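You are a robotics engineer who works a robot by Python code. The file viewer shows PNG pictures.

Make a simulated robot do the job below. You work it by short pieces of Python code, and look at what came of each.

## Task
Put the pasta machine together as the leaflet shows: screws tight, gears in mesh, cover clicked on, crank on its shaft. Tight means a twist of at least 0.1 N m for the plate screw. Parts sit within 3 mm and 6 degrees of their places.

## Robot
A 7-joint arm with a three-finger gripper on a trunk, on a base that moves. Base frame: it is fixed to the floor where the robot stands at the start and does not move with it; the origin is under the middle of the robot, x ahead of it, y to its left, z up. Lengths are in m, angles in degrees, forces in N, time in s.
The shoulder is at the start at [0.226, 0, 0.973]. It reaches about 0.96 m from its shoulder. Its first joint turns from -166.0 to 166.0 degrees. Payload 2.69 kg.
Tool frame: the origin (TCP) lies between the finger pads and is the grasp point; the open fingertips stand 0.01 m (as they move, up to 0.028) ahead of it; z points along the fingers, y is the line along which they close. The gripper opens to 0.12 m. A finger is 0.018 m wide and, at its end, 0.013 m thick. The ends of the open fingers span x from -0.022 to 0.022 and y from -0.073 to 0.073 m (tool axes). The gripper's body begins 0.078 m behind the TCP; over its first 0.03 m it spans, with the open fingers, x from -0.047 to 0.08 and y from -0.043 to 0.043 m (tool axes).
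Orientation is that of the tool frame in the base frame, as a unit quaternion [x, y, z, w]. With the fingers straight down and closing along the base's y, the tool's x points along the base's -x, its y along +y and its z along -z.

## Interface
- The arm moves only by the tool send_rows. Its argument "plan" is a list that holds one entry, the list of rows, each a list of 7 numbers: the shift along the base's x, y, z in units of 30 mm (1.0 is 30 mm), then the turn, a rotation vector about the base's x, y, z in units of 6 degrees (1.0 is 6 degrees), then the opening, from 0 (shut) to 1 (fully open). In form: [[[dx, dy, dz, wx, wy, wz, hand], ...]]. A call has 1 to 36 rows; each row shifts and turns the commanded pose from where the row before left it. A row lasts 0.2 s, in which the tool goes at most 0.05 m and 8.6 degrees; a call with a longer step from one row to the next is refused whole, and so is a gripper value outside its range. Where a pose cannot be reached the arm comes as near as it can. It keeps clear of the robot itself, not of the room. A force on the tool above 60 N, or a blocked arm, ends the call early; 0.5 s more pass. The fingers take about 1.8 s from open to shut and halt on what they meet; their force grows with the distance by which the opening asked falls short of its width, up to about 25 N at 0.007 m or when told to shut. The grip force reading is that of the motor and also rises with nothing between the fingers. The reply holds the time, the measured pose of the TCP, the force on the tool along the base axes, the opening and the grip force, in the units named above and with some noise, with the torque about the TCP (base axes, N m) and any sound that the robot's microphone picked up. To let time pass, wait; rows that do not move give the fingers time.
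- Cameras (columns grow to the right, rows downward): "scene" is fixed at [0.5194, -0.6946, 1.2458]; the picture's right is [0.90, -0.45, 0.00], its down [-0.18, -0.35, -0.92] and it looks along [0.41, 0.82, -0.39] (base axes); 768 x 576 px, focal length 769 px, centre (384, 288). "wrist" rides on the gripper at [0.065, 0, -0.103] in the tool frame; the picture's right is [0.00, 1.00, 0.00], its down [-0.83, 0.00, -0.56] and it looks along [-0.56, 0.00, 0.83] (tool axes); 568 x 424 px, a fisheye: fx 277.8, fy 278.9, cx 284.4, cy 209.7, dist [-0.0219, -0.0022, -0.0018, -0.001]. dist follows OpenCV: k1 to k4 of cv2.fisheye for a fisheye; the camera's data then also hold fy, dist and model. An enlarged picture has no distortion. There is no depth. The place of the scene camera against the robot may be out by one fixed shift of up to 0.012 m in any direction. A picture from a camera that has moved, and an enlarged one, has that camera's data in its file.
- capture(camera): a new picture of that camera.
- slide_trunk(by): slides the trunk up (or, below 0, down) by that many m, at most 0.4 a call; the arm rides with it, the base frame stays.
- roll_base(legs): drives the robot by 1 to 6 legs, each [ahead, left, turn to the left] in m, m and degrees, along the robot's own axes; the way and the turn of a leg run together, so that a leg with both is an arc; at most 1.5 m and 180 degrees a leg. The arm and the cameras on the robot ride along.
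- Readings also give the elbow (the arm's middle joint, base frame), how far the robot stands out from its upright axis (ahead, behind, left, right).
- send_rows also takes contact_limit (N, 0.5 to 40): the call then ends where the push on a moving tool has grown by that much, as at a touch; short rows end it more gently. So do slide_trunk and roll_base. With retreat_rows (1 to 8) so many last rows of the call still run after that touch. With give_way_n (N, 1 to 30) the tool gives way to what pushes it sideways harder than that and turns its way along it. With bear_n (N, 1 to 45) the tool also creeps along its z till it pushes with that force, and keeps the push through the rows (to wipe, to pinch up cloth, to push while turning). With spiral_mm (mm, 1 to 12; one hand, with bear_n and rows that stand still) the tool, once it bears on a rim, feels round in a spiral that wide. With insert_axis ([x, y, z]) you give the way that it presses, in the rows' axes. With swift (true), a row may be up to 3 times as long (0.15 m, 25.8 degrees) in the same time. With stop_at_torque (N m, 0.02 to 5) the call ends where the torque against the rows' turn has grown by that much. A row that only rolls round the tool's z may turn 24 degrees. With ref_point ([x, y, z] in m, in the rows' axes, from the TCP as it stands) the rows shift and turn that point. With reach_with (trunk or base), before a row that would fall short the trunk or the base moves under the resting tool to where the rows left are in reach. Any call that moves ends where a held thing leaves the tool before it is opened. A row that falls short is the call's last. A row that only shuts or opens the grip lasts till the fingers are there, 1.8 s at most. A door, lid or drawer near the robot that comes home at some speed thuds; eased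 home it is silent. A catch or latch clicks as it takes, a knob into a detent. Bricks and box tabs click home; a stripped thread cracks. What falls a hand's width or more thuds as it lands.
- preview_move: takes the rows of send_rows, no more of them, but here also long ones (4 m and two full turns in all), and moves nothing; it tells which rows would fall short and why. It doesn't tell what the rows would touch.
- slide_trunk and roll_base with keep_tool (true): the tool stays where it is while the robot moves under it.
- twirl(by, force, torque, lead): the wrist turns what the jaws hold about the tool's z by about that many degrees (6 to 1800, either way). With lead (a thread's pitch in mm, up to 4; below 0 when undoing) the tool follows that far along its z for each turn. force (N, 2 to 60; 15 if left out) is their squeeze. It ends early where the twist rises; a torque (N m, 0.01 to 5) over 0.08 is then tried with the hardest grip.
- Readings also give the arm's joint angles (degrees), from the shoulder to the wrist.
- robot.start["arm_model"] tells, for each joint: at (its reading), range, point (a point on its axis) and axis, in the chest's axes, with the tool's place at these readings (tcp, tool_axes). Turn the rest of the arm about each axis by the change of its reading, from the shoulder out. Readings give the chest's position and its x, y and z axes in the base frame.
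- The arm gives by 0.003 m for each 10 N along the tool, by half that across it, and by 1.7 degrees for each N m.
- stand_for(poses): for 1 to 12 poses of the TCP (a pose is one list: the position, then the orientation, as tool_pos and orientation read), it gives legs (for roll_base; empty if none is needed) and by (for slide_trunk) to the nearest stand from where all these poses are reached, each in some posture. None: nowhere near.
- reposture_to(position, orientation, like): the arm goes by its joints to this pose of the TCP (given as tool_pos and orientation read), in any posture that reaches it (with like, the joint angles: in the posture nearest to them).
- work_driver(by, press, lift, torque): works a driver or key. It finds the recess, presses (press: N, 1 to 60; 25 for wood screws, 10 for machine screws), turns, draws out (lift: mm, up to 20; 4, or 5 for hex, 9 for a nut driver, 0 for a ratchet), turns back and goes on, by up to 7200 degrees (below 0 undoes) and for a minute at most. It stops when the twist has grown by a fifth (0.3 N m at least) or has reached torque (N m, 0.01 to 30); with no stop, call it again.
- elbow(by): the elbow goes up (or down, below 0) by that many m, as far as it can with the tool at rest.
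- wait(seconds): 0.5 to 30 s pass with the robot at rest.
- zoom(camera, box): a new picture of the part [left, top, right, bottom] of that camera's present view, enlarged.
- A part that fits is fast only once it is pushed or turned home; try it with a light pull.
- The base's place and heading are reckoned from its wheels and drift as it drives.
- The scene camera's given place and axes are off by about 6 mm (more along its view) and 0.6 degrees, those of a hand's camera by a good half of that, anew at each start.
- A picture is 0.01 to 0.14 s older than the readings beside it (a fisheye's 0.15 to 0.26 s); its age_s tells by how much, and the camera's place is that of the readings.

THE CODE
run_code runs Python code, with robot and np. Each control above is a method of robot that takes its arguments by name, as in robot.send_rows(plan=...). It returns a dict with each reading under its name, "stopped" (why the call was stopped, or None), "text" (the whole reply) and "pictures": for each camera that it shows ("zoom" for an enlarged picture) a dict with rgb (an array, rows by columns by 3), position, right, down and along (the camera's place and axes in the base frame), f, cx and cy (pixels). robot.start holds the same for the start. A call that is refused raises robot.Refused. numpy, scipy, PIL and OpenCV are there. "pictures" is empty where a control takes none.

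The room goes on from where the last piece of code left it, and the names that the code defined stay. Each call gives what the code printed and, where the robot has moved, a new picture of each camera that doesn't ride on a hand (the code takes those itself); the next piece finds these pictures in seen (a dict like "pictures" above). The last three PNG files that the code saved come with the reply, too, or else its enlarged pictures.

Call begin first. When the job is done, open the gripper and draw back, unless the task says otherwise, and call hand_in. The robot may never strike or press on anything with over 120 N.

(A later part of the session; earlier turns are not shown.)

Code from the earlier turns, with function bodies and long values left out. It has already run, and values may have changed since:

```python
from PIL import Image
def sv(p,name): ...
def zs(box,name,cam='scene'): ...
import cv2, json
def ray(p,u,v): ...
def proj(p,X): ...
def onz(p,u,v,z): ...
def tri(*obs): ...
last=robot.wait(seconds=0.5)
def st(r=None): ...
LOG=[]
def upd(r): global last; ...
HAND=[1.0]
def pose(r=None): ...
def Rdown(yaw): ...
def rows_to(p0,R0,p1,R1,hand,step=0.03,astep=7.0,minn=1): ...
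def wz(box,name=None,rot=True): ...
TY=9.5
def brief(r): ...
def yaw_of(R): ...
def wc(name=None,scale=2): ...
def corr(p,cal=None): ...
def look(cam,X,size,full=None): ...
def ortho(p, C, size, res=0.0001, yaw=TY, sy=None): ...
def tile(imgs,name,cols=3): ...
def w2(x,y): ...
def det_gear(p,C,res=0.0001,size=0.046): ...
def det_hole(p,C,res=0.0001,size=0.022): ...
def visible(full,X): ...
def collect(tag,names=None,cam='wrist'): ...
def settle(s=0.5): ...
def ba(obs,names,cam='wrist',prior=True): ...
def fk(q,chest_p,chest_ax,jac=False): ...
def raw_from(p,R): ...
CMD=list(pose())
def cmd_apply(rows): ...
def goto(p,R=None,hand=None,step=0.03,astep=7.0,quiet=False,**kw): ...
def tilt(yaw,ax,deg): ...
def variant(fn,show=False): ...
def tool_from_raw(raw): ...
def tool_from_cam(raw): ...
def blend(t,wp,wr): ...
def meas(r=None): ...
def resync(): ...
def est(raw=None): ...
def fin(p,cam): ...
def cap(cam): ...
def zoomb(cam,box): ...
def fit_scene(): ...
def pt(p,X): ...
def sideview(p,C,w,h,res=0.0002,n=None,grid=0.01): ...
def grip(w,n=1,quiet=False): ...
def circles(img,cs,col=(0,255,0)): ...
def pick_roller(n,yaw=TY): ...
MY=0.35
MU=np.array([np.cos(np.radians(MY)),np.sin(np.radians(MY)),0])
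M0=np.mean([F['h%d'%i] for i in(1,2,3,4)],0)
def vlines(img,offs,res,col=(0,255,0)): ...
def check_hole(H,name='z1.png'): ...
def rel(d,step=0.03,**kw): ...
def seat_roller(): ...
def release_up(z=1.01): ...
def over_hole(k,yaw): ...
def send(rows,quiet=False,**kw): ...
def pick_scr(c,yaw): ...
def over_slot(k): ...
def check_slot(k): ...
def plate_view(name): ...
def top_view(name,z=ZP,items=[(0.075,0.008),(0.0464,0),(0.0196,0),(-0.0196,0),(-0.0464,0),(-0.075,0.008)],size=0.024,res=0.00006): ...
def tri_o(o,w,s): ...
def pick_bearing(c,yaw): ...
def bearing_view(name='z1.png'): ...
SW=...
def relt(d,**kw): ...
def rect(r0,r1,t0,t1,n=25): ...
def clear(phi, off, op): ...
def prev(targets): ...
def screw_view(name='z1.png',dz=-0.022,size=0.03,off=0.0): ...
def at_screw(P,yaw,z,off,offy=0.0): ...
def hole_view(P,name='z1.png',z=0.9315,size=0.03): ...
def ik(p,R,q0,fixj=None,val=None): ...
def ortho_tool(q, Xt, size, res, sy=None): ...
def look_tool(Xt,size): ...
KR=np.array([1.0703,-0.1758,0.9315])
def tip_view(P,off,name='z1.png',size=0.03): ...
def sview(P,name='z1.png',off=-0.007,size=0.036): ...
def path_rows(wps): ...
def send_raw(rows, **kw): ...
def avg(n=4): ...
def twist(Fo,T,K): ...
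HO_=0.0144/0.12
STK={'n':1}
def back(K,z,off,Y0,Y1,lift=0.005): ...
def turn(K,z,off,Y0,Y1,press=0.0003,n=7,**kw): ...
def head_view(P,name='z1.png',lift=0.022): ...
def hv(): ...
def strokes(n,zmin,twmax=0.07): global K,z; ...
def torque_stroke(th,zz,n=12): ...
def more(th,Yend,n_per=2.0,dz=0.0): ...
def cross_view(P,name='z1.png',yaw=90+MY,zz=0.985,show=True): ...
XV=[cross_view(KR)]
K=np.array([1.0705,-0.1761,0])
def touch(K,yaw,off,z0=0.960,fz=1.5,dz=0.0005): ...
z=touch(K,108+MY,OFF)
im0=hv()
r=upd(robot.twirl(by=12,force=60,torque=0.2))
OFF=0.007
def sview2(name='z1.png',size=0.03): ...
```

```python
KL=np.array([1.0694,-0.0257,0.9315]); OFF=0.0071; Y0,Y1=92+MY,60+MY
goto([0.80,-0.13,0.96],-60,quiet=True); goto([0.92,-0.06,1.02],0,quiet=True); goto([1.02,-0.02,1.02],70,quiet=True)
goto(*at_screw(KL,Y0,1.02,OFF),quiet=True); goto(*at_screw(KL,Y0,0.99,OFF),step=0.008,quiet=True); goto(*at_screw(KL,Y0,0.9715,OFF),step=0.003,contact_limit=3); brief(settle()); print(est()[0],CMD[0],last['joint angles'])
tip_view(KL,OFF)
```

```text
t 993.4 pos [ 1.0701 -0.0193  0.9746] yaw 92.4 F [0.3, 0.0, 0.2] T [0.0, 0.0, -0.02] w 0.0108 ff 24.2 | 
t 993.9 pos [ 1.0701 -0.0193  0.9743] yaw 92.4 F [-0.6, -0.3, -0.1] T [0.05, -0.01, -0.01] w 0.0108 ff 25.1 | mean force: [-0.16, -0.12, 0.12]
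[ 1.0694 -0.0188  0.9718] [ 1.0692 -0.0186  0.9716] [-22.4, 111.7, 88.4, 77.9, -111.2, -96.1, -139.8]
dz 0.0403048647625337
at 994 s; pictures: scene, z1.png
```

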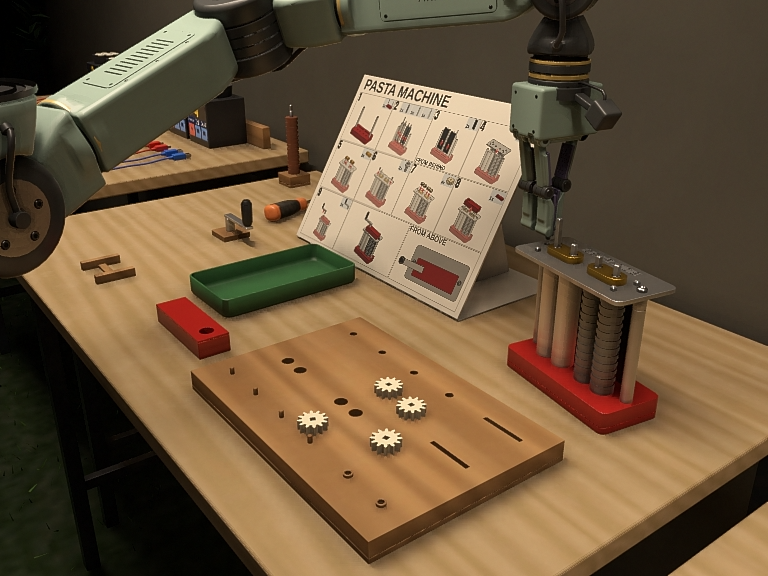

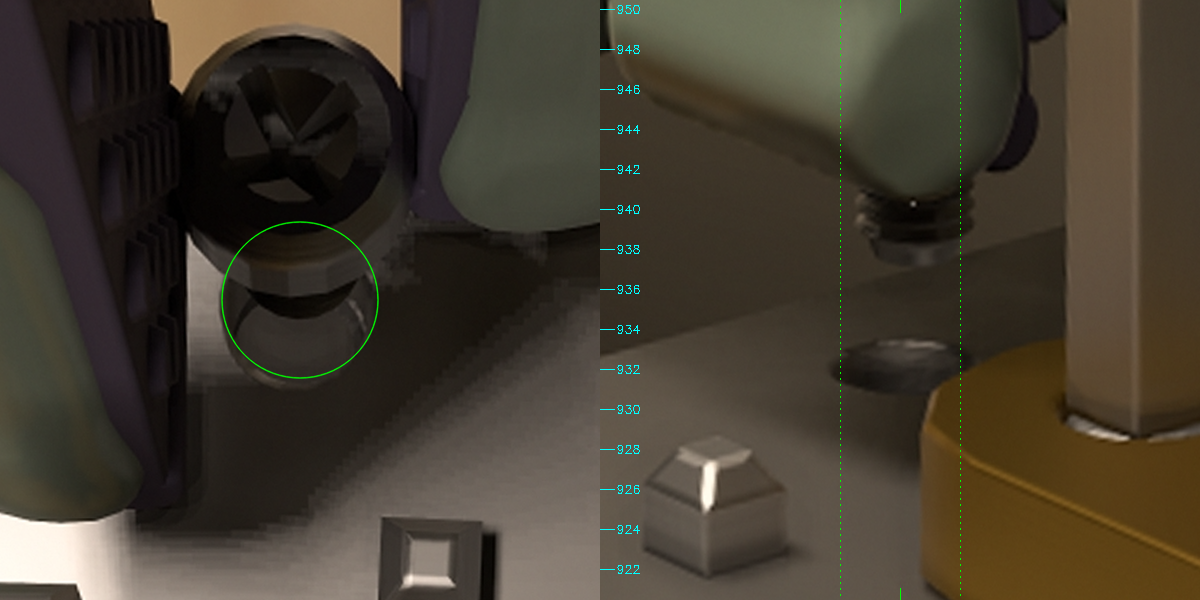

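```python
rel([-0.0004,0.0004,-0.003],step=0.002,quiet=True); p=CMD[0].copy()
r=goto([p[0],p[1],0.9565],step=0.0008,contact_limit=2.5); brief(settle()); print(est()[0],CMD[0])
sview(KL,'z0.png',off=OFF)
```

```text
t 997.6 pos [ 1.0694 -0.0179  0.9613] yaw 92.4 F [-0.5, 0.4, -0.4] T [0.04, 0.02, -0.03] w 0.0108 ff 24.9 | stopped in row 12: the force on the tool changed by as much as was asked; the commanded pose now lies on the row's line, as far along as the tool got
t 998.1 pos [ 1.0694 -0.0179  0.9613] yaw 92.4 F [-0.4, -0.5, 0.2] T [0.02, -0.02, -0.01] w 0.0108 ff 24.8 | mean force: [-0.18, 0.21, 0.14]
[ 1.0689 -0.0183  0.9596] [ 1.0688 -0.0182  0.9596]
at 998 s; pictures: scene, z0.png
```

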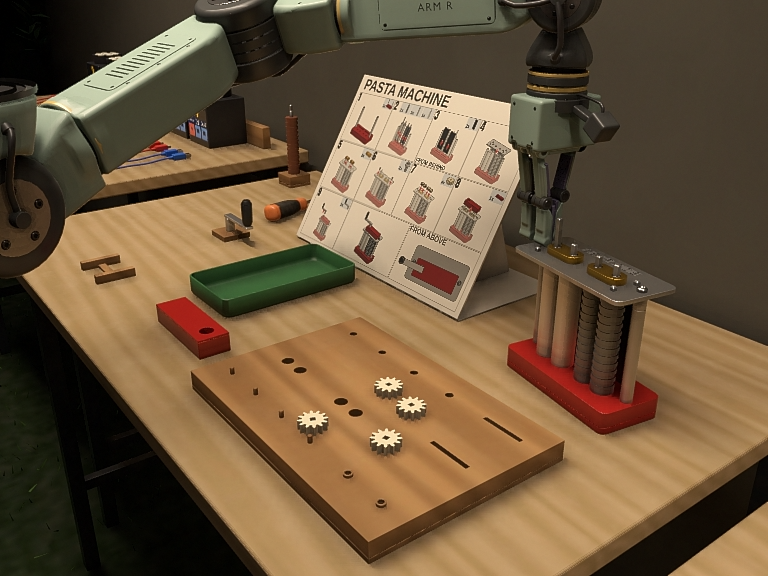

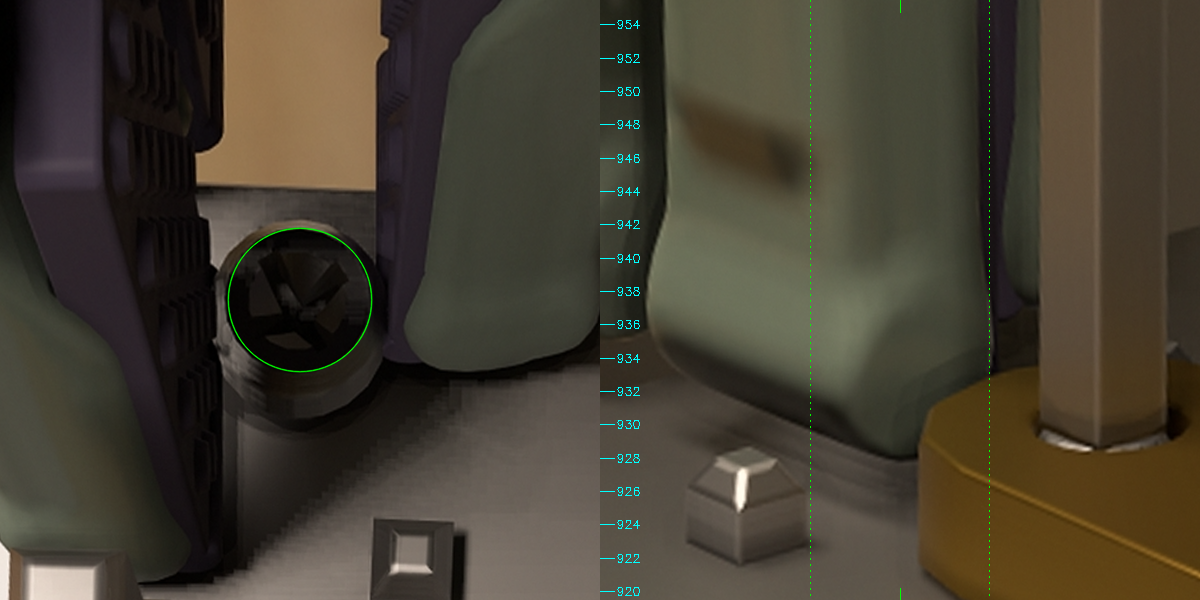

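```python
K=CMD[0]+CMD[1].apply([OFF,0,0]); K[2]=0; print(K); z=CMD[0][2]; STK['n']=0
o=turn(K,z,OFF,Y0,Y1,press=0.0006)
head_view(KL,'z0.png',lift=0.02)
p,R=at_screw(K,Y1,z+0.005,OFF); send_raw(rows_to(*CMD,p,R,HO_,step=0.005))
z-=0.0006
for i in range(6):
    back(K,z,OFF,Y0,Y1); o=turn(K,z,OFF,Y0,Y1,press=0.0005)
    if o is None or o[0]['stopped'] or np.linalg.norm(o[1][:2])>4.5: break
    K[:2]+=np.clip(o[1][:2]*0.00003,-0.0001,0.0001)
head_view(KL,lift=0.02)
```

```text
[ 1.0691 -0.0253  0.    ]
1 z 0.9596 w 0.0108 0.0105 F0 [1.2, -0.2, -0.5] F [ 0.1 -0.2 -0. ] tw -0.001
2 z 0.9590 w 0.0108 0.0108 F0 [-0.8, 0.5, 0.6] F [-2.1  1.2 -0.1] tw 0.017
3 z 0.9590 w 0.0108 0.0108 F0 [-0.5, 0.1, 0.7] F [ 1.6 -0.4  0.3] tw -0.001
4 z 0.9590 w 0.0102 0.0102 F0 [-0.8, 0.0, 0.2] F [ 1.7 -0.2  2.9] tw 0.004
5 z 0.9590 w 0.0105 0.0105 F0 [-1.1, 0.3, -0.2] F [-0.4  0.4 -0.2] tw 0.009
6 z 0.9590 w 0.0106 0.0106 F0 [-1.9, -0.5, 0.5] F [ 0.1 -0.2  0. ] tw -0.001
7 z 0.9590 w 0.0105 0.0105 F0 [-1.5, -0.4, 1.2] F [ 1.  -0.9  0.5] tw 0.010
at 1046 s; pictures: scene, z0.png, z1.png
```

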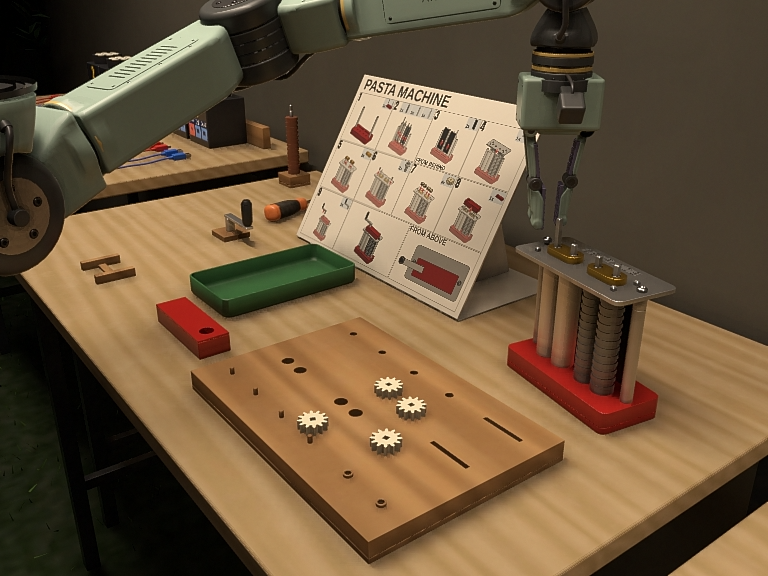

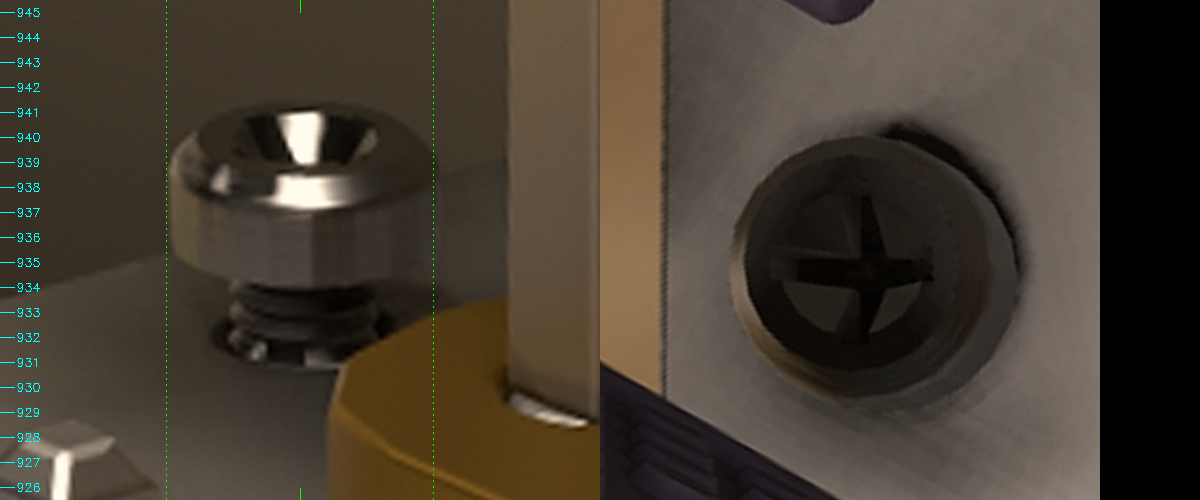

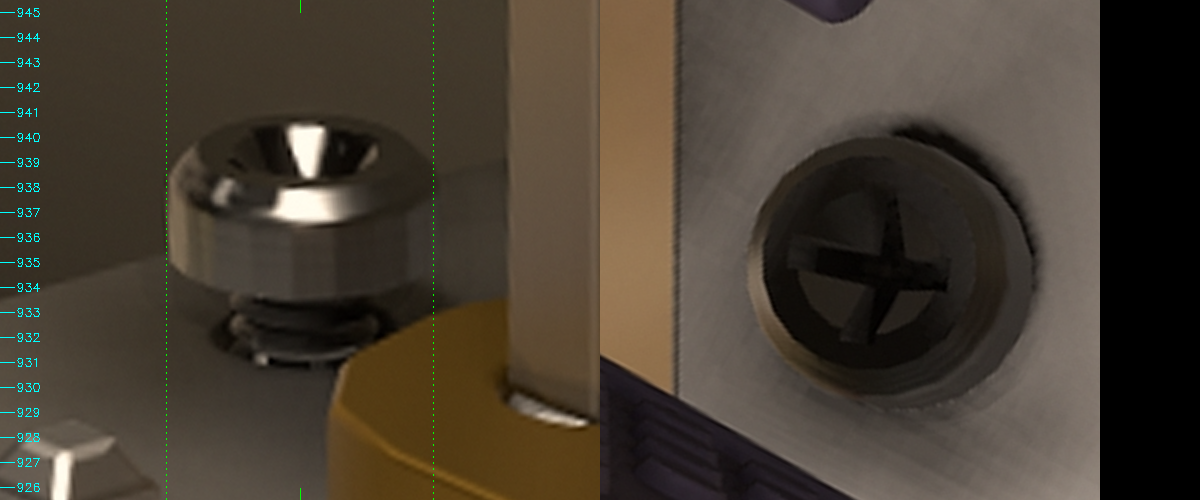

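```python
p,R=at_screw(K,Y1,z+0.005,OFF); send_raw(rows_to(*CMD,p,R,HO_,step=0.005))
back(K,z,OFF,Y0,Y1); zt=touch(K,Y0,OFF,z0=0.9585); tile([hv()],'z0.png')
send_raw(path_rows([(*at_screw(K,Y0,z+0.001,OFF),HO_)])); z=max(zt+0.0005,z-0.0008); send_raw(path_rows([(*at_screw(K,Y0,z,OFF),HO_)]))
turn(K,z,OFF,Y0,Y1,press=0.0002)
print(strokes(30,zt+0.0004,twmax=0.075),K)
head_view(KL,lift=0.02)
```

```text
touch at 0.9555000000000003 [ 0.45 -0.28  1.8 ]
8 z 0.9582 w 0.0109 0.0109 F0 [-2.5, 0.2, -0.9] F [-2.3  0.4 -0.1] tw -0.015
9 z 0.9581 w 0.0105 0.0105 F0 [-0.9, -0.3, -0.3] F [ 0.6 -0.4 -0.2] tw 0.010
10 z 0.9580 w 0.0104 0.0104 F0 [-1.6, 0.2, -0.6] F [ 0.6 -0.7  0.2] tw -0.021
11 z 0.9579 w 0.0108 0.0105 F0 [-2.0, -1.9, 0.5] F [-1.8 -3.3 -0.1] tw -0.030
12 z 0.9578 w 0.0106 0.0106 F0 [-3.1, -0.2, -0.6] F [-2.1 -0.4 -0. ] tw 0.011
13 z 0.9577 w 0.0108 0.0108 F0 [-0.9, 0.9, 0.0] F [ 1.9 -0.9  0.4] tw 0.005
14 z 0.9576 w 0.0104 0.0104 F0 [-1.7, -1.0, 0.1] F [ 0.5 -0.5 -0.1] tw 0.005
15 z 0.9575 w 0.0108 0.0108 F0 [-2.3, -0.2, 0.3] F [ 1.8 -1.2  0.2] tw -0.000
16 z 0.9574 w 0.0107 0.0107 F0 [-4.1, -0.2, 0.0] F [-0.3  0.2  0.1] tw 0.023
17 z 0.9574 w 0.0108 0.0108 F0 [-1.9, -0.2, 0.6] F [ 2.  -0.8  0.2] tw 0.020
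18 z 0.9573 w 0.0108 0.0108 F0 [-3.6, 0.3, 0.1] F [ 0.5 -1.1  0.2] tw 0.023
19 z 0.9572 w 0.0109 0.0109 F0 [-2.5, -0.5, 0.5] F [ 1.2 -1.5  0.3] tw 0.002
20 z 0.9571 w 0.0107 0.0107 F0 [-2.3, -0.3, 0.3] F [ 1.8 -0.9  0.3] tw 0.021
21 z 0.9570 w 0.0108 0.0108 F0 [-2.2, 1.2, -0.9] F [-0.1 -0.   0.4] tw 0.021
22 z 0.9569 w 0.0108 0.0108 F0 [-3.0, 0.1, 0.3] F [ 1.8 -1.6  0.6] tw 0.008
23 z 0.9568 w 0.0107 0.0107 F0 [-1.9, 0.0, -0.4] F [ 1.  -0.8 -0. ] tw 0.016
24 z 0.9567 w 0.0109 0.0109 F0 [-2.9, 0.4, 0.2] F [ 0.9 -0.7  0.2] tw -0.003
25 z 0.9566 w 0.0109 0.0109 F0 [-3.4, 1.0, 0.5] F [ 1.2 -1.9 -0.1] tw 0.006
26 z 0.9566 w 0.0107 0.0107 F0 [-1.4, 0.9, 0.4] F [ 1.9 -1.6  0.4] tw -0.008
27 z 0.9565 w 0.0108 0.0108 F0 [-2.4, 0.6, 0.2] F [ 0.4 -1.4 -0.1] tw -0.002
28 z 0.9564 w 0.0106 0.0103 F0 [-3.5, 0.4, -0.8] F [ 2.  -1.8  0.5] tw -0.009
29 z 0.9563 w 0.0108 0.0108 F0 [-4.5, -0.6, 0.5] F [-0.6 -3.2  0.2] tw 0.008
30 z 0.9562 w 0.0104 0.0104 F0 [-3.7, -0.3, 0.5] F [-2.8 -3.3 -0.1] tw 0.016
31 z 0.9561 w 0.01 0.01 F0 [-3.7, 0.2, 1.8] F [ 0.8 -0.8  0.2] tw 0.002
32 z 0.9560 w 0.0106 0.0106 F0 [-3.1, 0.8, 0.1] F [1.3 0.2 2.5] tw -0.032
33 z 0.9559 w 0.0106 0.0106 F0 [-4.8, -0.1, -0.9] F [ 0.8 -0.9 -0.1] tw -0.003
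34 z 0.9559 w 0.0104 0.0104 F0 [-1.5, -1.1, 1.3] F [-0.  -3.7  1.6] tw 0.007
35 z 0.9559 w 0.0105 0.0105 F0 [-1.7, -0.9, 1.9] F [ 2.1 -1.5  0. ] tw 0.007
36 z 0.9559 w 0.0103 0.0099 F0 [-3.1, -0.1, 0.9] F [-0.2 -0.3  2.8] tw -0.004
37 z 0.9559 w 0.0101 0.0101 F0 [-2.5, 0.1, 1.5] F [ 2.2 -1.5  0.5] tw 0.022
38 z 0.9559 w 0.0105 0.0105 F0 [-2.9, -0.1, 1.1] F [ 2.8 -1.1  0.4] tw 0.029
done [ 1.0698 -0.0264  0.    ]
at 1264 s; pictures: scene, z0.png, z1.png
```

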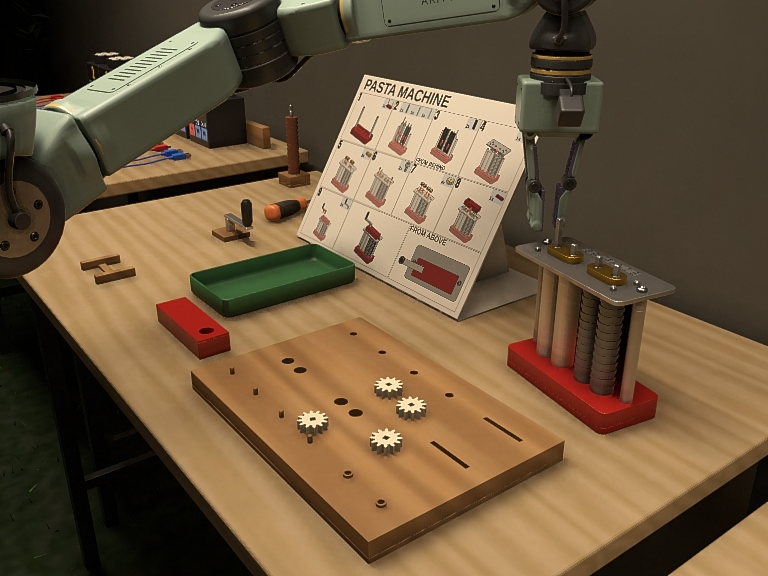

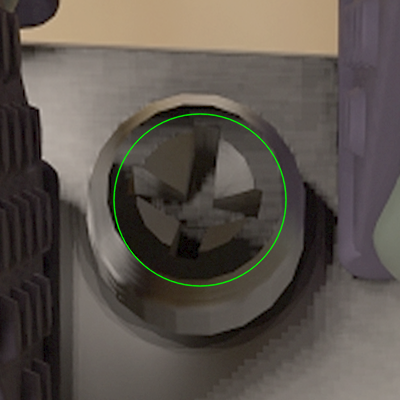

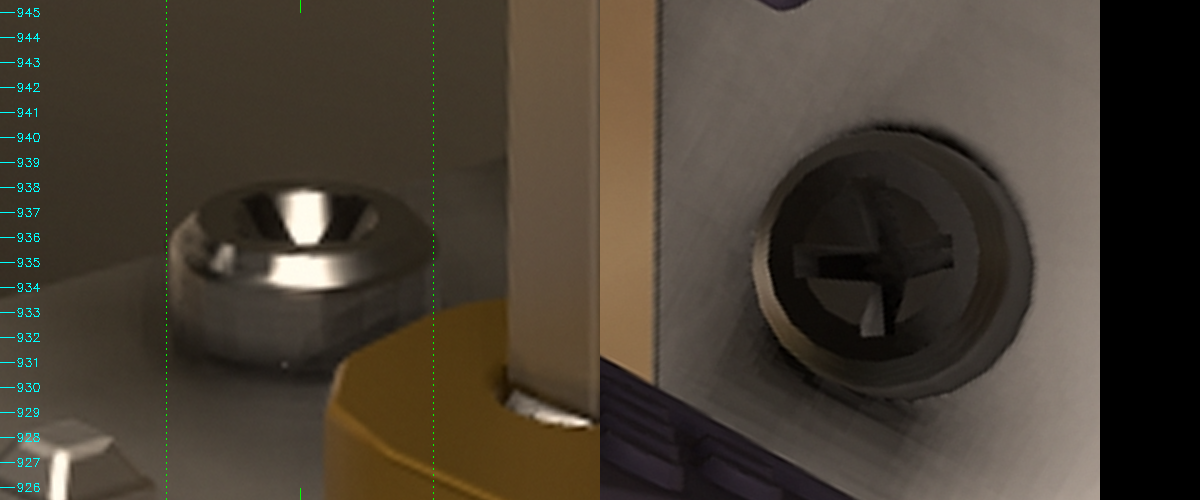

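```python
K[:2]=[1.0692,-0.0257]; z=zt+0.0001
p,R=at_screw(K,Y1,z+0.005,OFF); send_raw(rows_to(*CMD,p,R,HO_,step=0.005))
ims=[]
for i in range(10):
    back(K,z,OFF,Y0,Y1); ims.append(hv()); o=turn(K,z,OFF,Y0,Y1,press=0.0002)
    if o is None or o[0]['stopped'] or np.linalg.norm(o[1][:2])>5 or last['grip_width']<0.009: break
tile([cv2.resize(i,(300,300)) for i in ims],'z0.png',5)
head_view(KL,lift=0.02)
```

```text
39 z 0.9556 w 0.0096 0.0096 F0 [-2.1, -0.3, 1.9] F [ 2.5 -0.4  2.5] tw 0.008
bad width 0.0094
at 1279 s; pictures: scene, z0.png, z1.png
```

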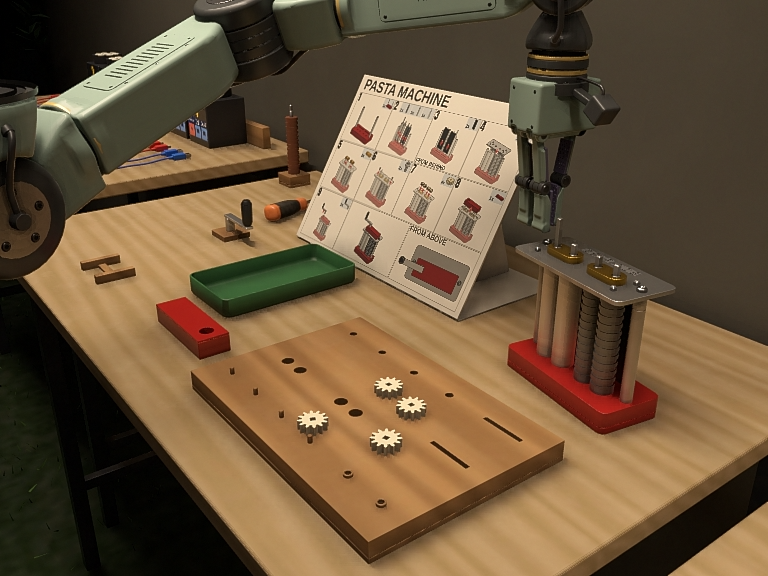

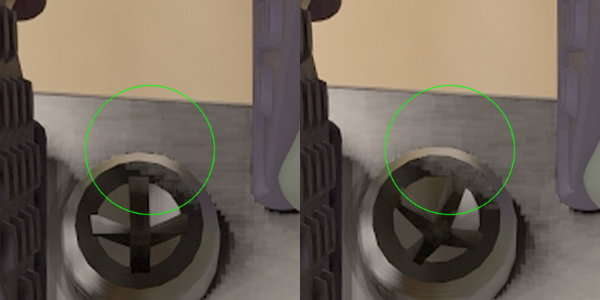

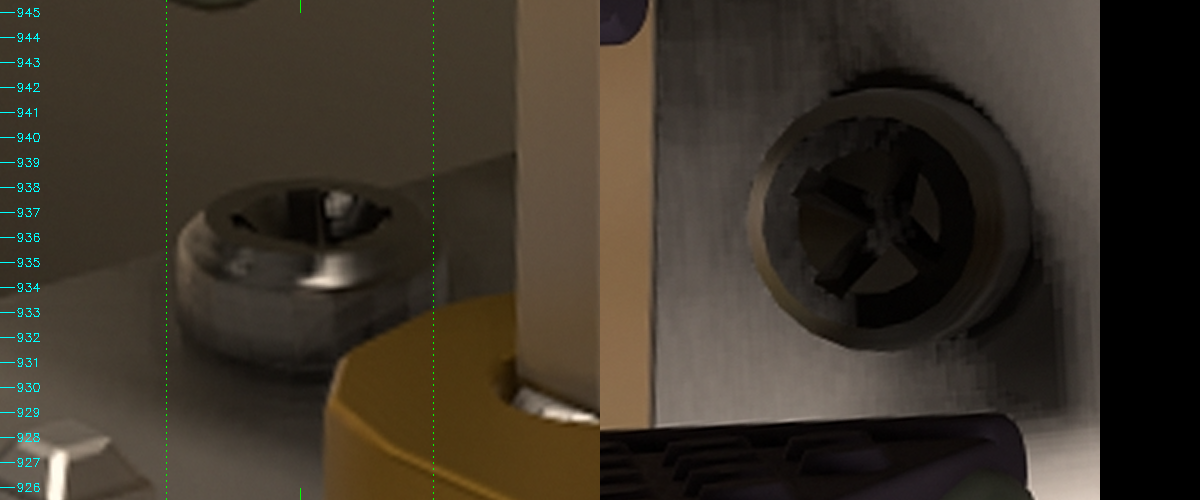

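```python
print(CMD[0],yaw_of(CMD[1]),meas()[0],yaw_of(meas()[1]),np.degrees((meas()[1]*CMD[1].inv()).as_rotvec()),last['joint angles'])
L=[l for l in LOG if l['time_s']>1000 and l['finger_force']>15 and 'mean force' in l and abs(yaw_of(pose(l)[1])-60)<3]
for l in L[::4]+L[-3:]:
    p,R=meas(l); print(l['time_s'],p+R.apply([OFF,0,0]),l['joint angles'],l['chest position'],l['trunk travel left (down, up)'])
for l in LOG[-22:]:
    p,R=meas(l); print(l['time_s'],p+R.apply([OFF,0,0]),round(yaw_of(R),1),l['grip_width'],l['force'])
Sf=cap('scene'); q=look('scene',M0+[-0.03,-0.08,0],0.08); sv(q,'z1.png')
C=M0+MU*0.008; img,b=ortho(look('scene',C,0.25),C,0.2,0.0002,yaw=MY,sy=0.1); cv2.rectangle(img,(70,50),(930,450),(0,255,0),1); Image.fromarray(img).save('z2.png')
```

```text
[ 1.0689 -0.0186  0.9756] 92.34999999999998 [ 1.0701 -0.014   0.9774] 92.99387035587614 [0.1643 0.2883 0.6434] [-22.6, 111.0, 86.7, 77.4, -110.0, -97.8, -140.3]
1000.8 [ 1.0691 -0.0256  0.9585] [-22.1, 107.9, 85.9, 78.4, -106.8, -97.6, -108.8] [0.4042, 0.0579, 1.0273] [-0.602, 0.011]
1016.9 [ 1.0695 -0.0252  0.9577] [-22.1, 107.5, 85.5, 78.5, -106.3, -97.8, -109.1] [0.4048, 0.0579, 1.0265] [-0.602, 0.011]
1030.2 [ 1.0692 -0.0252  0.9582] [-22.3, 107.8, 85.6, 78.7, -106.5, -97.5, -109.1] [0.4045, 0.0583, 1.0265] [-0.602, 0.011]
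1043.4 [ 1.0697 -0.0245  0.9584] [-22.2, 108.2, 86.3, 78.3, -107.2, -97.2, -108.8] [0.4045, 0.0591, 1.0269] [-0.602, 0.011]
1067.6 [ 1.0696 -0.0248  0.96  ] [-22.2, 108.1, 85.9, 78.2, -107.1, -97.5, -108.8] [0.4041, 0.0585, 1.0242] [-0.602, 0.011]
1080.8 [ 1.0698 -0.0252  0.9591] [-22.2, 107.7, 85.5, 78.1, -106.8, -97.8, -109.0] [0.4042, 0.0577, 1.0262] [-0.602, 0.011]
1093.6 [ 1.0692 -0.0242  0.9602] [-22.2, 107.8, 86.1, 78.6, -106.6, -97.3, -109.1] [0.403, 0.0593, 1.0283] [-0.602, 0.011]
1106.5 [ 1.0702 -0.0239  0.9584] [-22.2, 107.9, 85.7, 78.3, -106.6, -97.7, -109.1] [0.4041, 0.058, 1.0251] [-0.602, 0.011]
1119.5 [ 1.0699 -0.0243  0.9572] [-22.3, 107.8, 85.9, 78.6, -106.5, -97.4, -109.0] [0.4029, 0.0579, 1.0268] [-0.602, 0.011]
1132.3 [ 1.0698 -0.0237  0.9576] [-22.4, 107.9, 85.9, 78.4, -107.0, -97.3, -109.2] [0.4045, 0.0583, 1.0252] [-0.602, 0.011]
1145.3 [ 1.0708 -0.0236  0.9574] [-22.2, 107.7, 85.7, 78.2, -106.5, -97.6, -109.2] [0.4044, 0.0584, 1.0255] [-0.602, 0.011]
1158.1 [ 1.0702 -0.0236  0.9574] [-22.1, 107.9, 86.0, 78.2, -106.7, -97.6, -108.9] [0.4035, 0.0574, 1.0257] [-0.602, 0.011]
1171.0 [ 1.07   -0.024   0.9565] [-22.2, 107.6, 85.8, 78.2, -106.7, -97.6, -109.3] [0.4052, 0.059, 1.0264] [-0.602, 0.011]
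1184.2 [ 1.0702 -0.0245  0.9572] [-22.2, 108.0, 86.2, 78.1, -107.2, -97.3, -109.0] [0.4039, 0.0581, 1.0255] [-0.602, 0.011]
1196.9 [ 1.0702 -0.0241  0.9586] [-22.3, 107.4, 85.8, 78.4, -106.5, -97.4, -108.9] [0.4032, 0.0586, 1.0275] [-0.602, 0.011]
1210.0 [ 1.0706 -0.0229  0.9575] [-22.3, 107.9, 85.9, 78.2, -106.9, -97.5, -109.4] [0.4032, 0.0591, 1.0237] [-0.602, 0.011]
1227.6 [ 1.0705 -0.0232  0.9562] [-22.3, 107.7, 85.9, 78.3, -106.6, -97.4, -109.1] [0.4032, 0.0585, 1.0269] [-0.602, 0.011]
1241.1 [ 1.0704 -0.0229  0.9572] [-22.4, 107.7, 85.8, 78.3, -106.7, -97.5, -109.2] [0.4037, 0.0582, 1.0265] [-0.602, 0.011]
1254.1 [ 1.0708 -0.0231  0.9576] [-22.5, 108.0, 86.0, 78.5, -106.9, -97.1, -109.3] [0.404, 0.0586, 1.0247] [-0.602, 0.011]
1270.7 [ 1.0711 -0.0209  0.9564] [-22.7, 107.2, 85.1, 78.7, -105.8, -97.7, -109.3] [0.4038, 0.0583, 1.0255] [-0.602, 0.011]
1261.0 [ 1.0707 -0.0228  0.9572] [-22.2, 107.4, 85.4, 78.1, -106.3, -98.0, -109.2] [0.404, 0.0582, 1.0252] [-0.602, 0.011]
1270.7 [ 1.0711 -0.0209  0.9564] [-22.7, 107.2, 85.1, 78.7, -105.8, -97.7, -109.3] [0.4038, 0.0583, 1.0255] [-0.602, 0.011]
1271.3 [ 1.0711 -0.0209  0.9564] [-22.7, 107.2, 85.1, 78.7, -105.8, -97.7, -109.3] [0.4039, 0.0583, 1.0255] [-0.602, 0.011]
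1255.3 [ 1.0701 -0.0221  0.9579] 61.2 0.0145 [-0.2, 0.0, 2.8]
1257.5 [ 1.0705 -0.0228  0.9575] 92.9 0.0145 [0.0, 0.3, 2.2]
1258.3 [ 1.0692 -0.0226  0.9568] 92.9 0.0105 [-2.9, -0.1, 1.1]
1259.9 [ 1.0707 -0.0226  0.9568] 60.9 0.0105 [1.9, -1.6, 0.5]
1260.4 [ 1.071  -0.0224  0.9572] 61.0 0.0105 [3.1, -1.4, -1.0]
1261.0 [ 1.0707 -0.0228  0.9572] 61.0 0.0105 [3.5, -0.3, -0.8]
1261.8 [ 1.0706 -0.0225  0.9573] 61.0 0.0139 [0.5, -0.3, 1.0]
1263.2 [ 1.0703 -0.0224  0.9759] 61.0 0.0139 [0.1, 0.3, 0.2]
1263.7 [ 1.0703 -0.0224  0.9759] 61.0 0.0139 [0.4, -0.3, -0.4]
1265.0 [ 1.0705 -0.0207  0.9615] 61.0 0.0139 [0.0, 0.2, 0.1]
1265.4 [ 1.0704 -0.0213  0.9614] 60.9 0.0139 [0.4, -0.4, -0.2]
1267.6 [ 1.0698 -0.0211  0.9572] 93.1 0.0139 [-0.2, -0.5, 1.9]
1268.4 [ 1.0694 -0.0214  0.9573] 92.9 0.0096 [-2.1, -0.3, 1.9]
1270.2 [ 1.0711 -0.0209  0.9564] 61.1 0.0096 [2.4, -0.3, 2.6]
1270.7 [ 1.0711 -0.0209  0.9564] 61.0 0.0096 [3.6, 0.1, 1.7]
1271.3 [ 1.0711 -0.0209  0.9564] 61.0 0.0096 [2.0, -0.7, 3.2]
1272.1 [ 1.0698 -0.0215  0.9572] 61.0 0.0145 [0.3, 0.1, 2.6]
1274.3 [ 1.0707 -0.0215  0.9582] 93.3 0.0147 [0.4, 0.5, 1.5]
1275.1 [ 1.0691 -0.0212  0.9579] 93.2 0.0094 [-4.4, 1.7, 1.4]
1276.8 [ 1.0693 -0.0222  0.9582] 93.0 0.014 [-0.3, -0.6, 1.3]
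1278.1 [ 1.0704 -0.0211  0.9775] 93.0 0.014 [-0.8, 0.0, -0.3]
1278.6 [ 1.0704 -0.0211  0.9774] 93.0 0.014 [0.1, -0.4, -0.5]
at 1279 s; pictures: z1.png, z2.png
```

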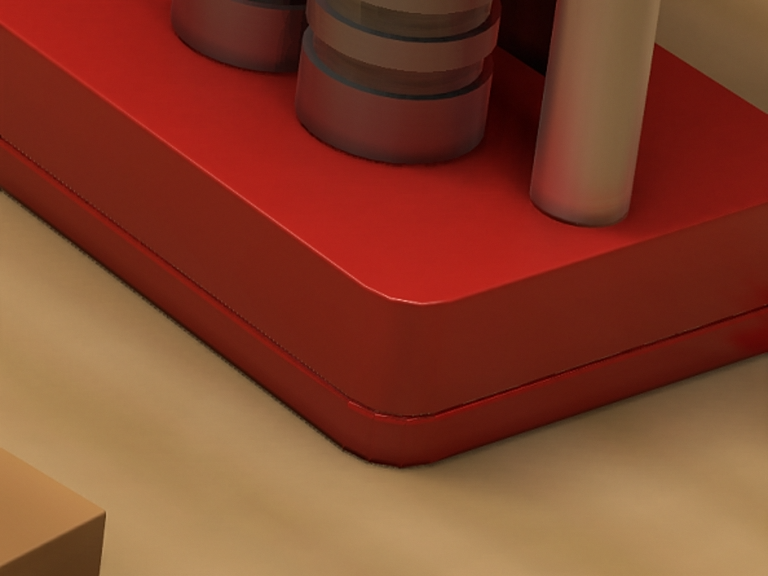

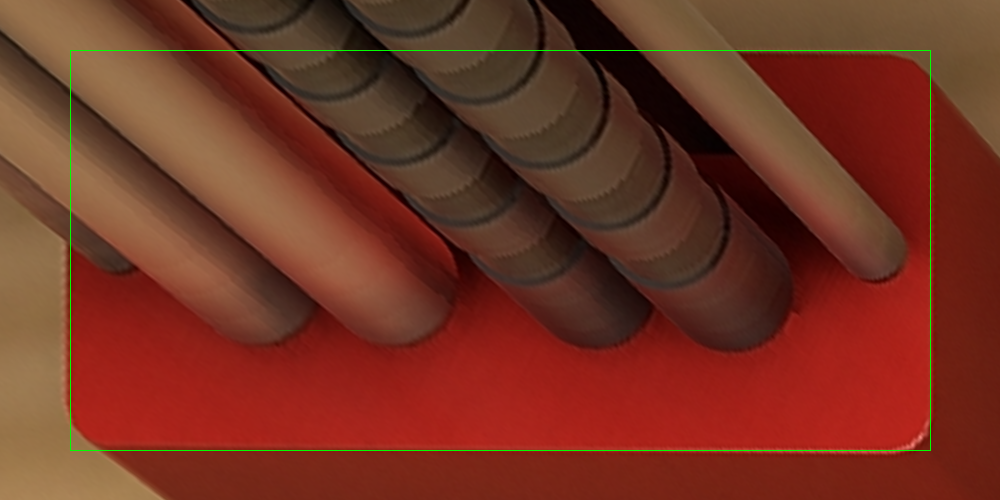

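```python
def find_ring(img,r,rng=90):
    g=cv2.GaussianBlur(img.astype(np.float32).mean(2),(0,0),1.2); gx=cv2.Sobel(g,cv2.CV_32F,1,0);gy=cv2.Sobel(g,cv2.CV_32F,0,1)
    a=np.linspace(0,2*np.pi,90,endpoint=False);c,s=np.cos(a),np.sin(a); n=img.shape[0]//2
    best=(-1,0,0)
    jj,ii=np.meshgrid(np.arange(n-rng,n+rng+1,1.),np.arange(n-rng,n+rng+1,1.))
    X=np.clip(np.round(jj[...,None]+r*c).astype(int),0,img.shape[1]-1);Y=np.clip(np.round(ii[...,None]+r*s).astype(int),0,img.shape[0]-1)
    S=np.sqrt(np.abs(gx[Y,X]*c+gy[Y,X]*s)).mean(-1); k=np.unravel_index(np.argmax(S),S.shape)
    return jj[k],ii[k],S[k]
def head_off(zh=0.0228):
    Xt=np.array([OFF,-0.0002,zh]); q=look_tool(Xt,0.03); img,b=ortho_tool(q,Xt,0.02,0.00005)
    img=np.clip((img/255.)**0.6*255,0,255).astype(np.uint8); j,i,s=find_ring(img,86)
    return b(j,i)-Xt,circles(img,[(j,i,86)])
resync(); K=np.array([1.0702,-0.0260,0])
goto(*at_screw(K,Y0,0.963,OFF),step=0.003,quiet=True); zt=touch(K,Y0,OFF,z0=0.961); d,im=head_off(); print(d*1000); tile([im],'z1.png')
```

```text
touch at 0.9580000000000003 [-0.07  0.03  1.86]
[-0.825  0.475  0.   ]
at 1286 s; pictures: scene, z1.png
```

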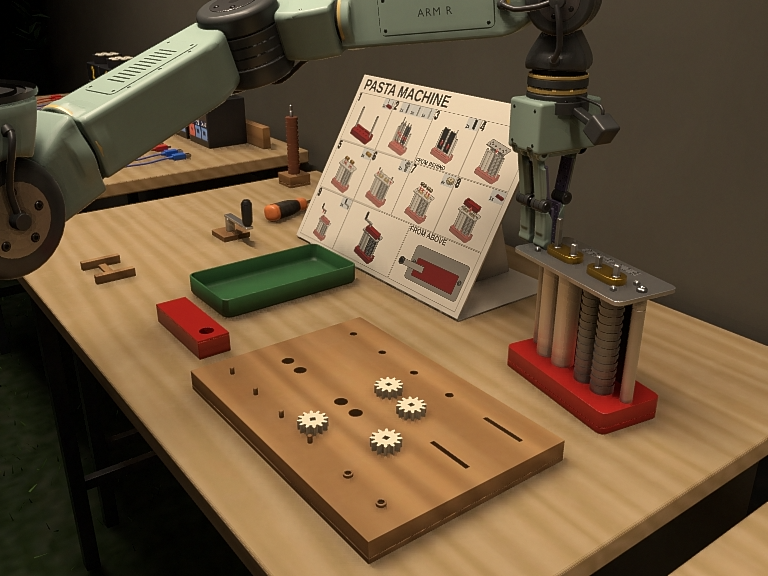

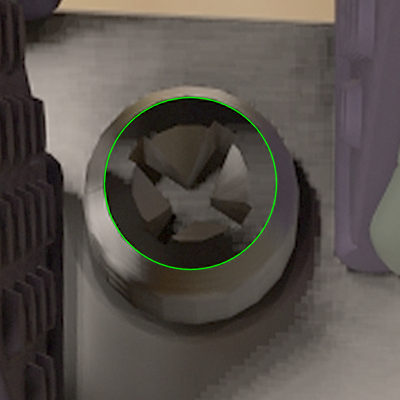

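```python
z=zt+0.0001; K=K+CMD[1].apply(d); K[2]=0
send_raw(path_rows([(*at_screw(K,Y0,z+0.002,OFF),HO_)])); send_raw(path_rows([(*at_screw(K,Y0,z,OFF),HO_)]))
ims=[]
for i in range(9):
    if i: back(K,z,OFF,Y0,Y1)
    d,im=head_off(); ims.append(im)
    if np.linalg.norm(d)>0.002: print('off',d); break
    o=turn(K,z,OFF,Y0,Y1,press=0.0002)
    K=K+Rdown(Y0).apply(d)*0.6; K[2]=0
    if o is None or o[0]['stopped'] or np.linalg.norm(o[1][:2])>5 or last['grip_width']<0.009: break
tile([cv2.resize(i,(300,300)) for i in ims],'z0.png',5)
head_view(KL,lift=0.02)
```

```text
40 z 0.9581 w 0.0108 0.0104 F0 [-0.1, 0.0, -0.9] F [0.7 0.1 2.8] tw -0.004
41 z 0.9581 w 0.01 0.01 F0 [-1.4, 0.2, 0.1] F [-2.4  0.3  0. ] tw 0.006
42 z 0.9581 w 0.0103 0.0103 F0 [0.1, 0.9, 0.4] F [-2.   1.2  0.1] tw -0.018
43 z 0.9581 w 0.011 0.011 F0 [-0.9, 0.3, 0.5] F [-2.8  1.6 -0.1] tw -0.012
44 z 0.9581 w 0.0104 0.0104 F0 [0.4, 0.6, -0.6] F [-2.2  1.3 -0.2] tw 0.003
45 z 0.9581 w 0.0108 0.0102 F0 [-0.7, -0.1, 1.0] F [-2.5  1.9 -0.1] tw 0.052
46 z 0.9581 w 0.0107 0.0102 F0 [0.1, 0.0, 0.0] F [-1.9  1.4  2.3] tw 0.001
47 z 0.9581 w 0.0108 0.0108 F0 [-1.6, 1.1, 0.9] F [-1.7  0.6  0.3] tw -0.033
48 z 0.9581 w 0.011 0.011 F0 [-0.9, -0.8, 0.2] F [-3.5 -0.2  0.1] tw 0.016
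at 1346 s; pictures: scene, z0.png, z1.png
```

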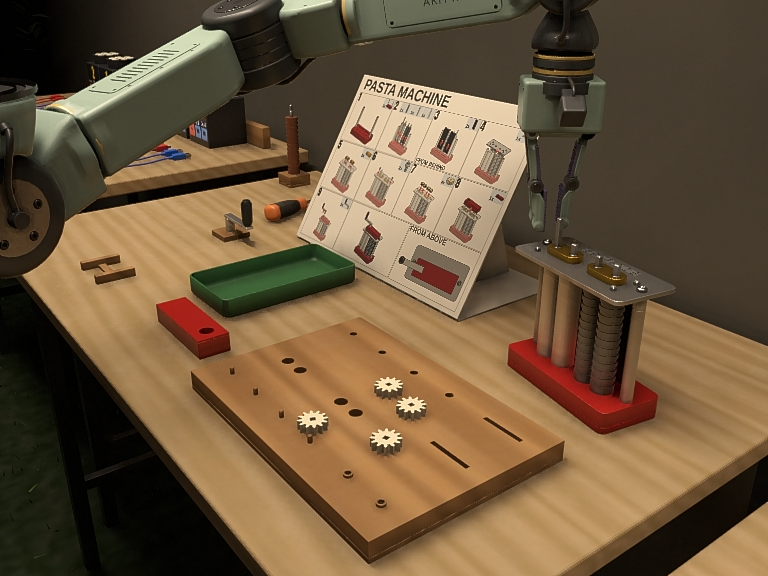

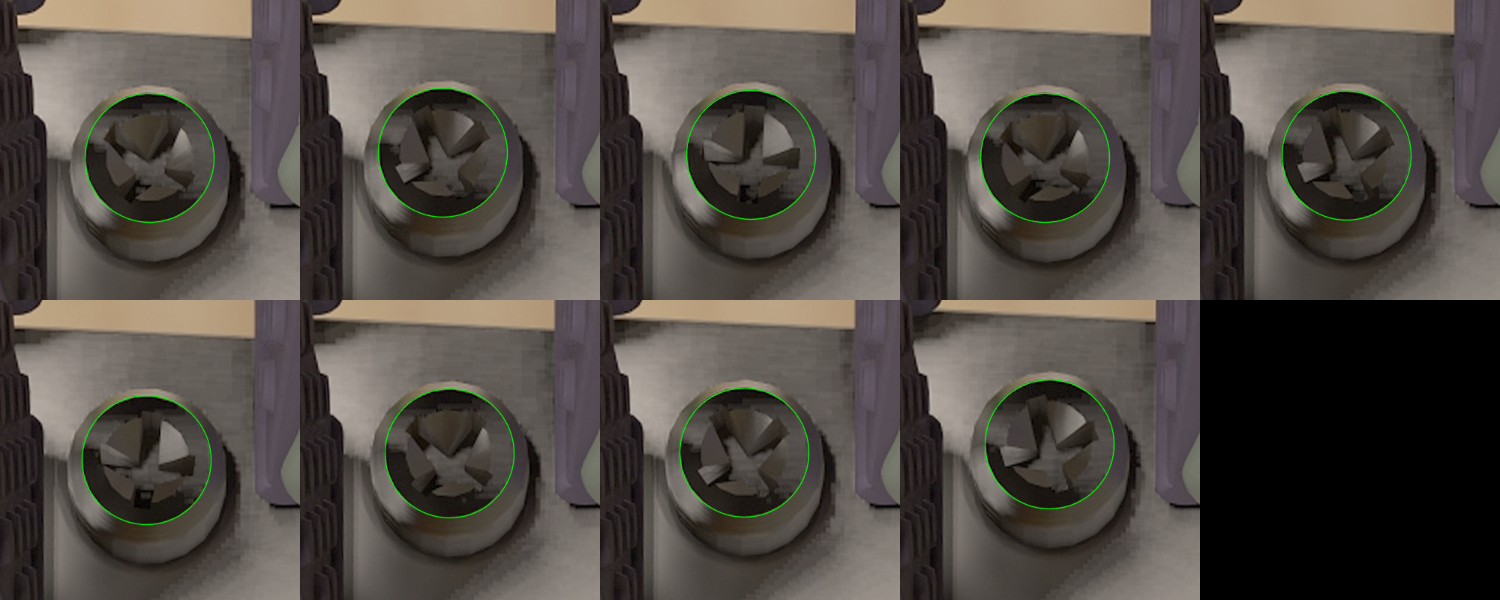

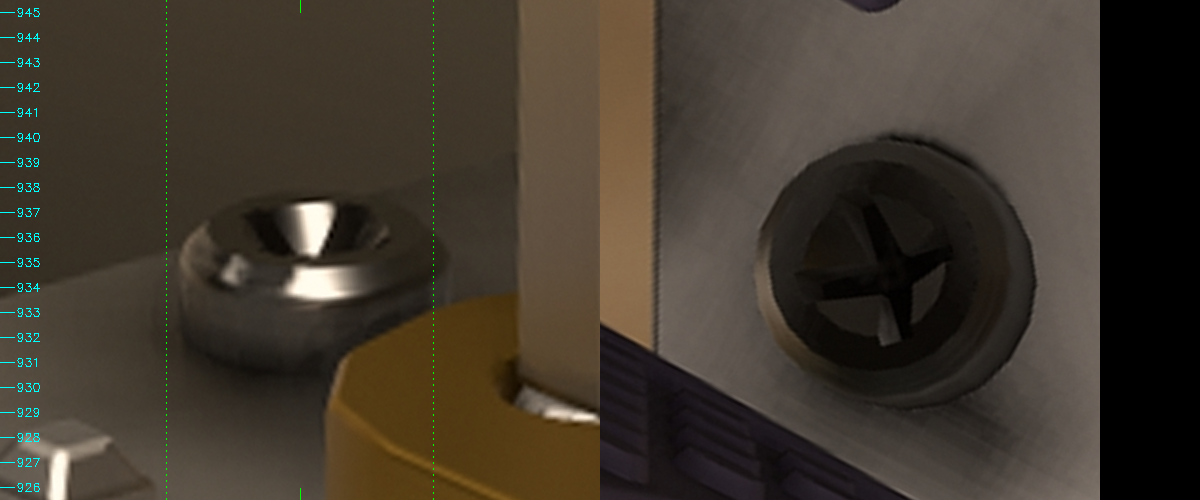

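```python
resync(); goto([CMD[0][0],CMD[0][1],1.03],quiet=True); goto([0.90,-0.02,1.03],TY,hand=1.0,quiet=True); goto([0.80,0.25,1.02],TY,quiet=True)
print(prev([([0.82,0.5,1.0],TY),([0.90,0.64,0.98],TY)]))
goto([0.82,0.5,1.0],TY,quiet=True); goto([0.90,0.64,0.98],TY,quiet=True); brief(settle()); print(last['joint angles'],last['elbow'])
Wf=cap('wrist'); wc('w.png'); Sf=cap('scene')
C=np.array([1.02,0.68,0.795]); pD=look('wrist',C,0.3,Wf); img,backD=ortho(pD,C,0.2,0.0003,sy=0.32); Image.fromarray(img).save('z1.png')
```

```text
every row is in reach
t 1355.8 pos [0.8991 0.641  0.9809] yaw 9.5 F [-0.5, -0.1, -0.5] T [-0.01, -0.01, 0.03] w 0.1196 ff 0.1 | mean force: [-0.02, 0.64, 0.02]
[-59.4, 104.7, 85.3, 27.1, -92.3, -105.2, 31.3] [0.66, 0.3871, 1.1192]
at 1356 s; pictures: scene, w.png, z1.png
```

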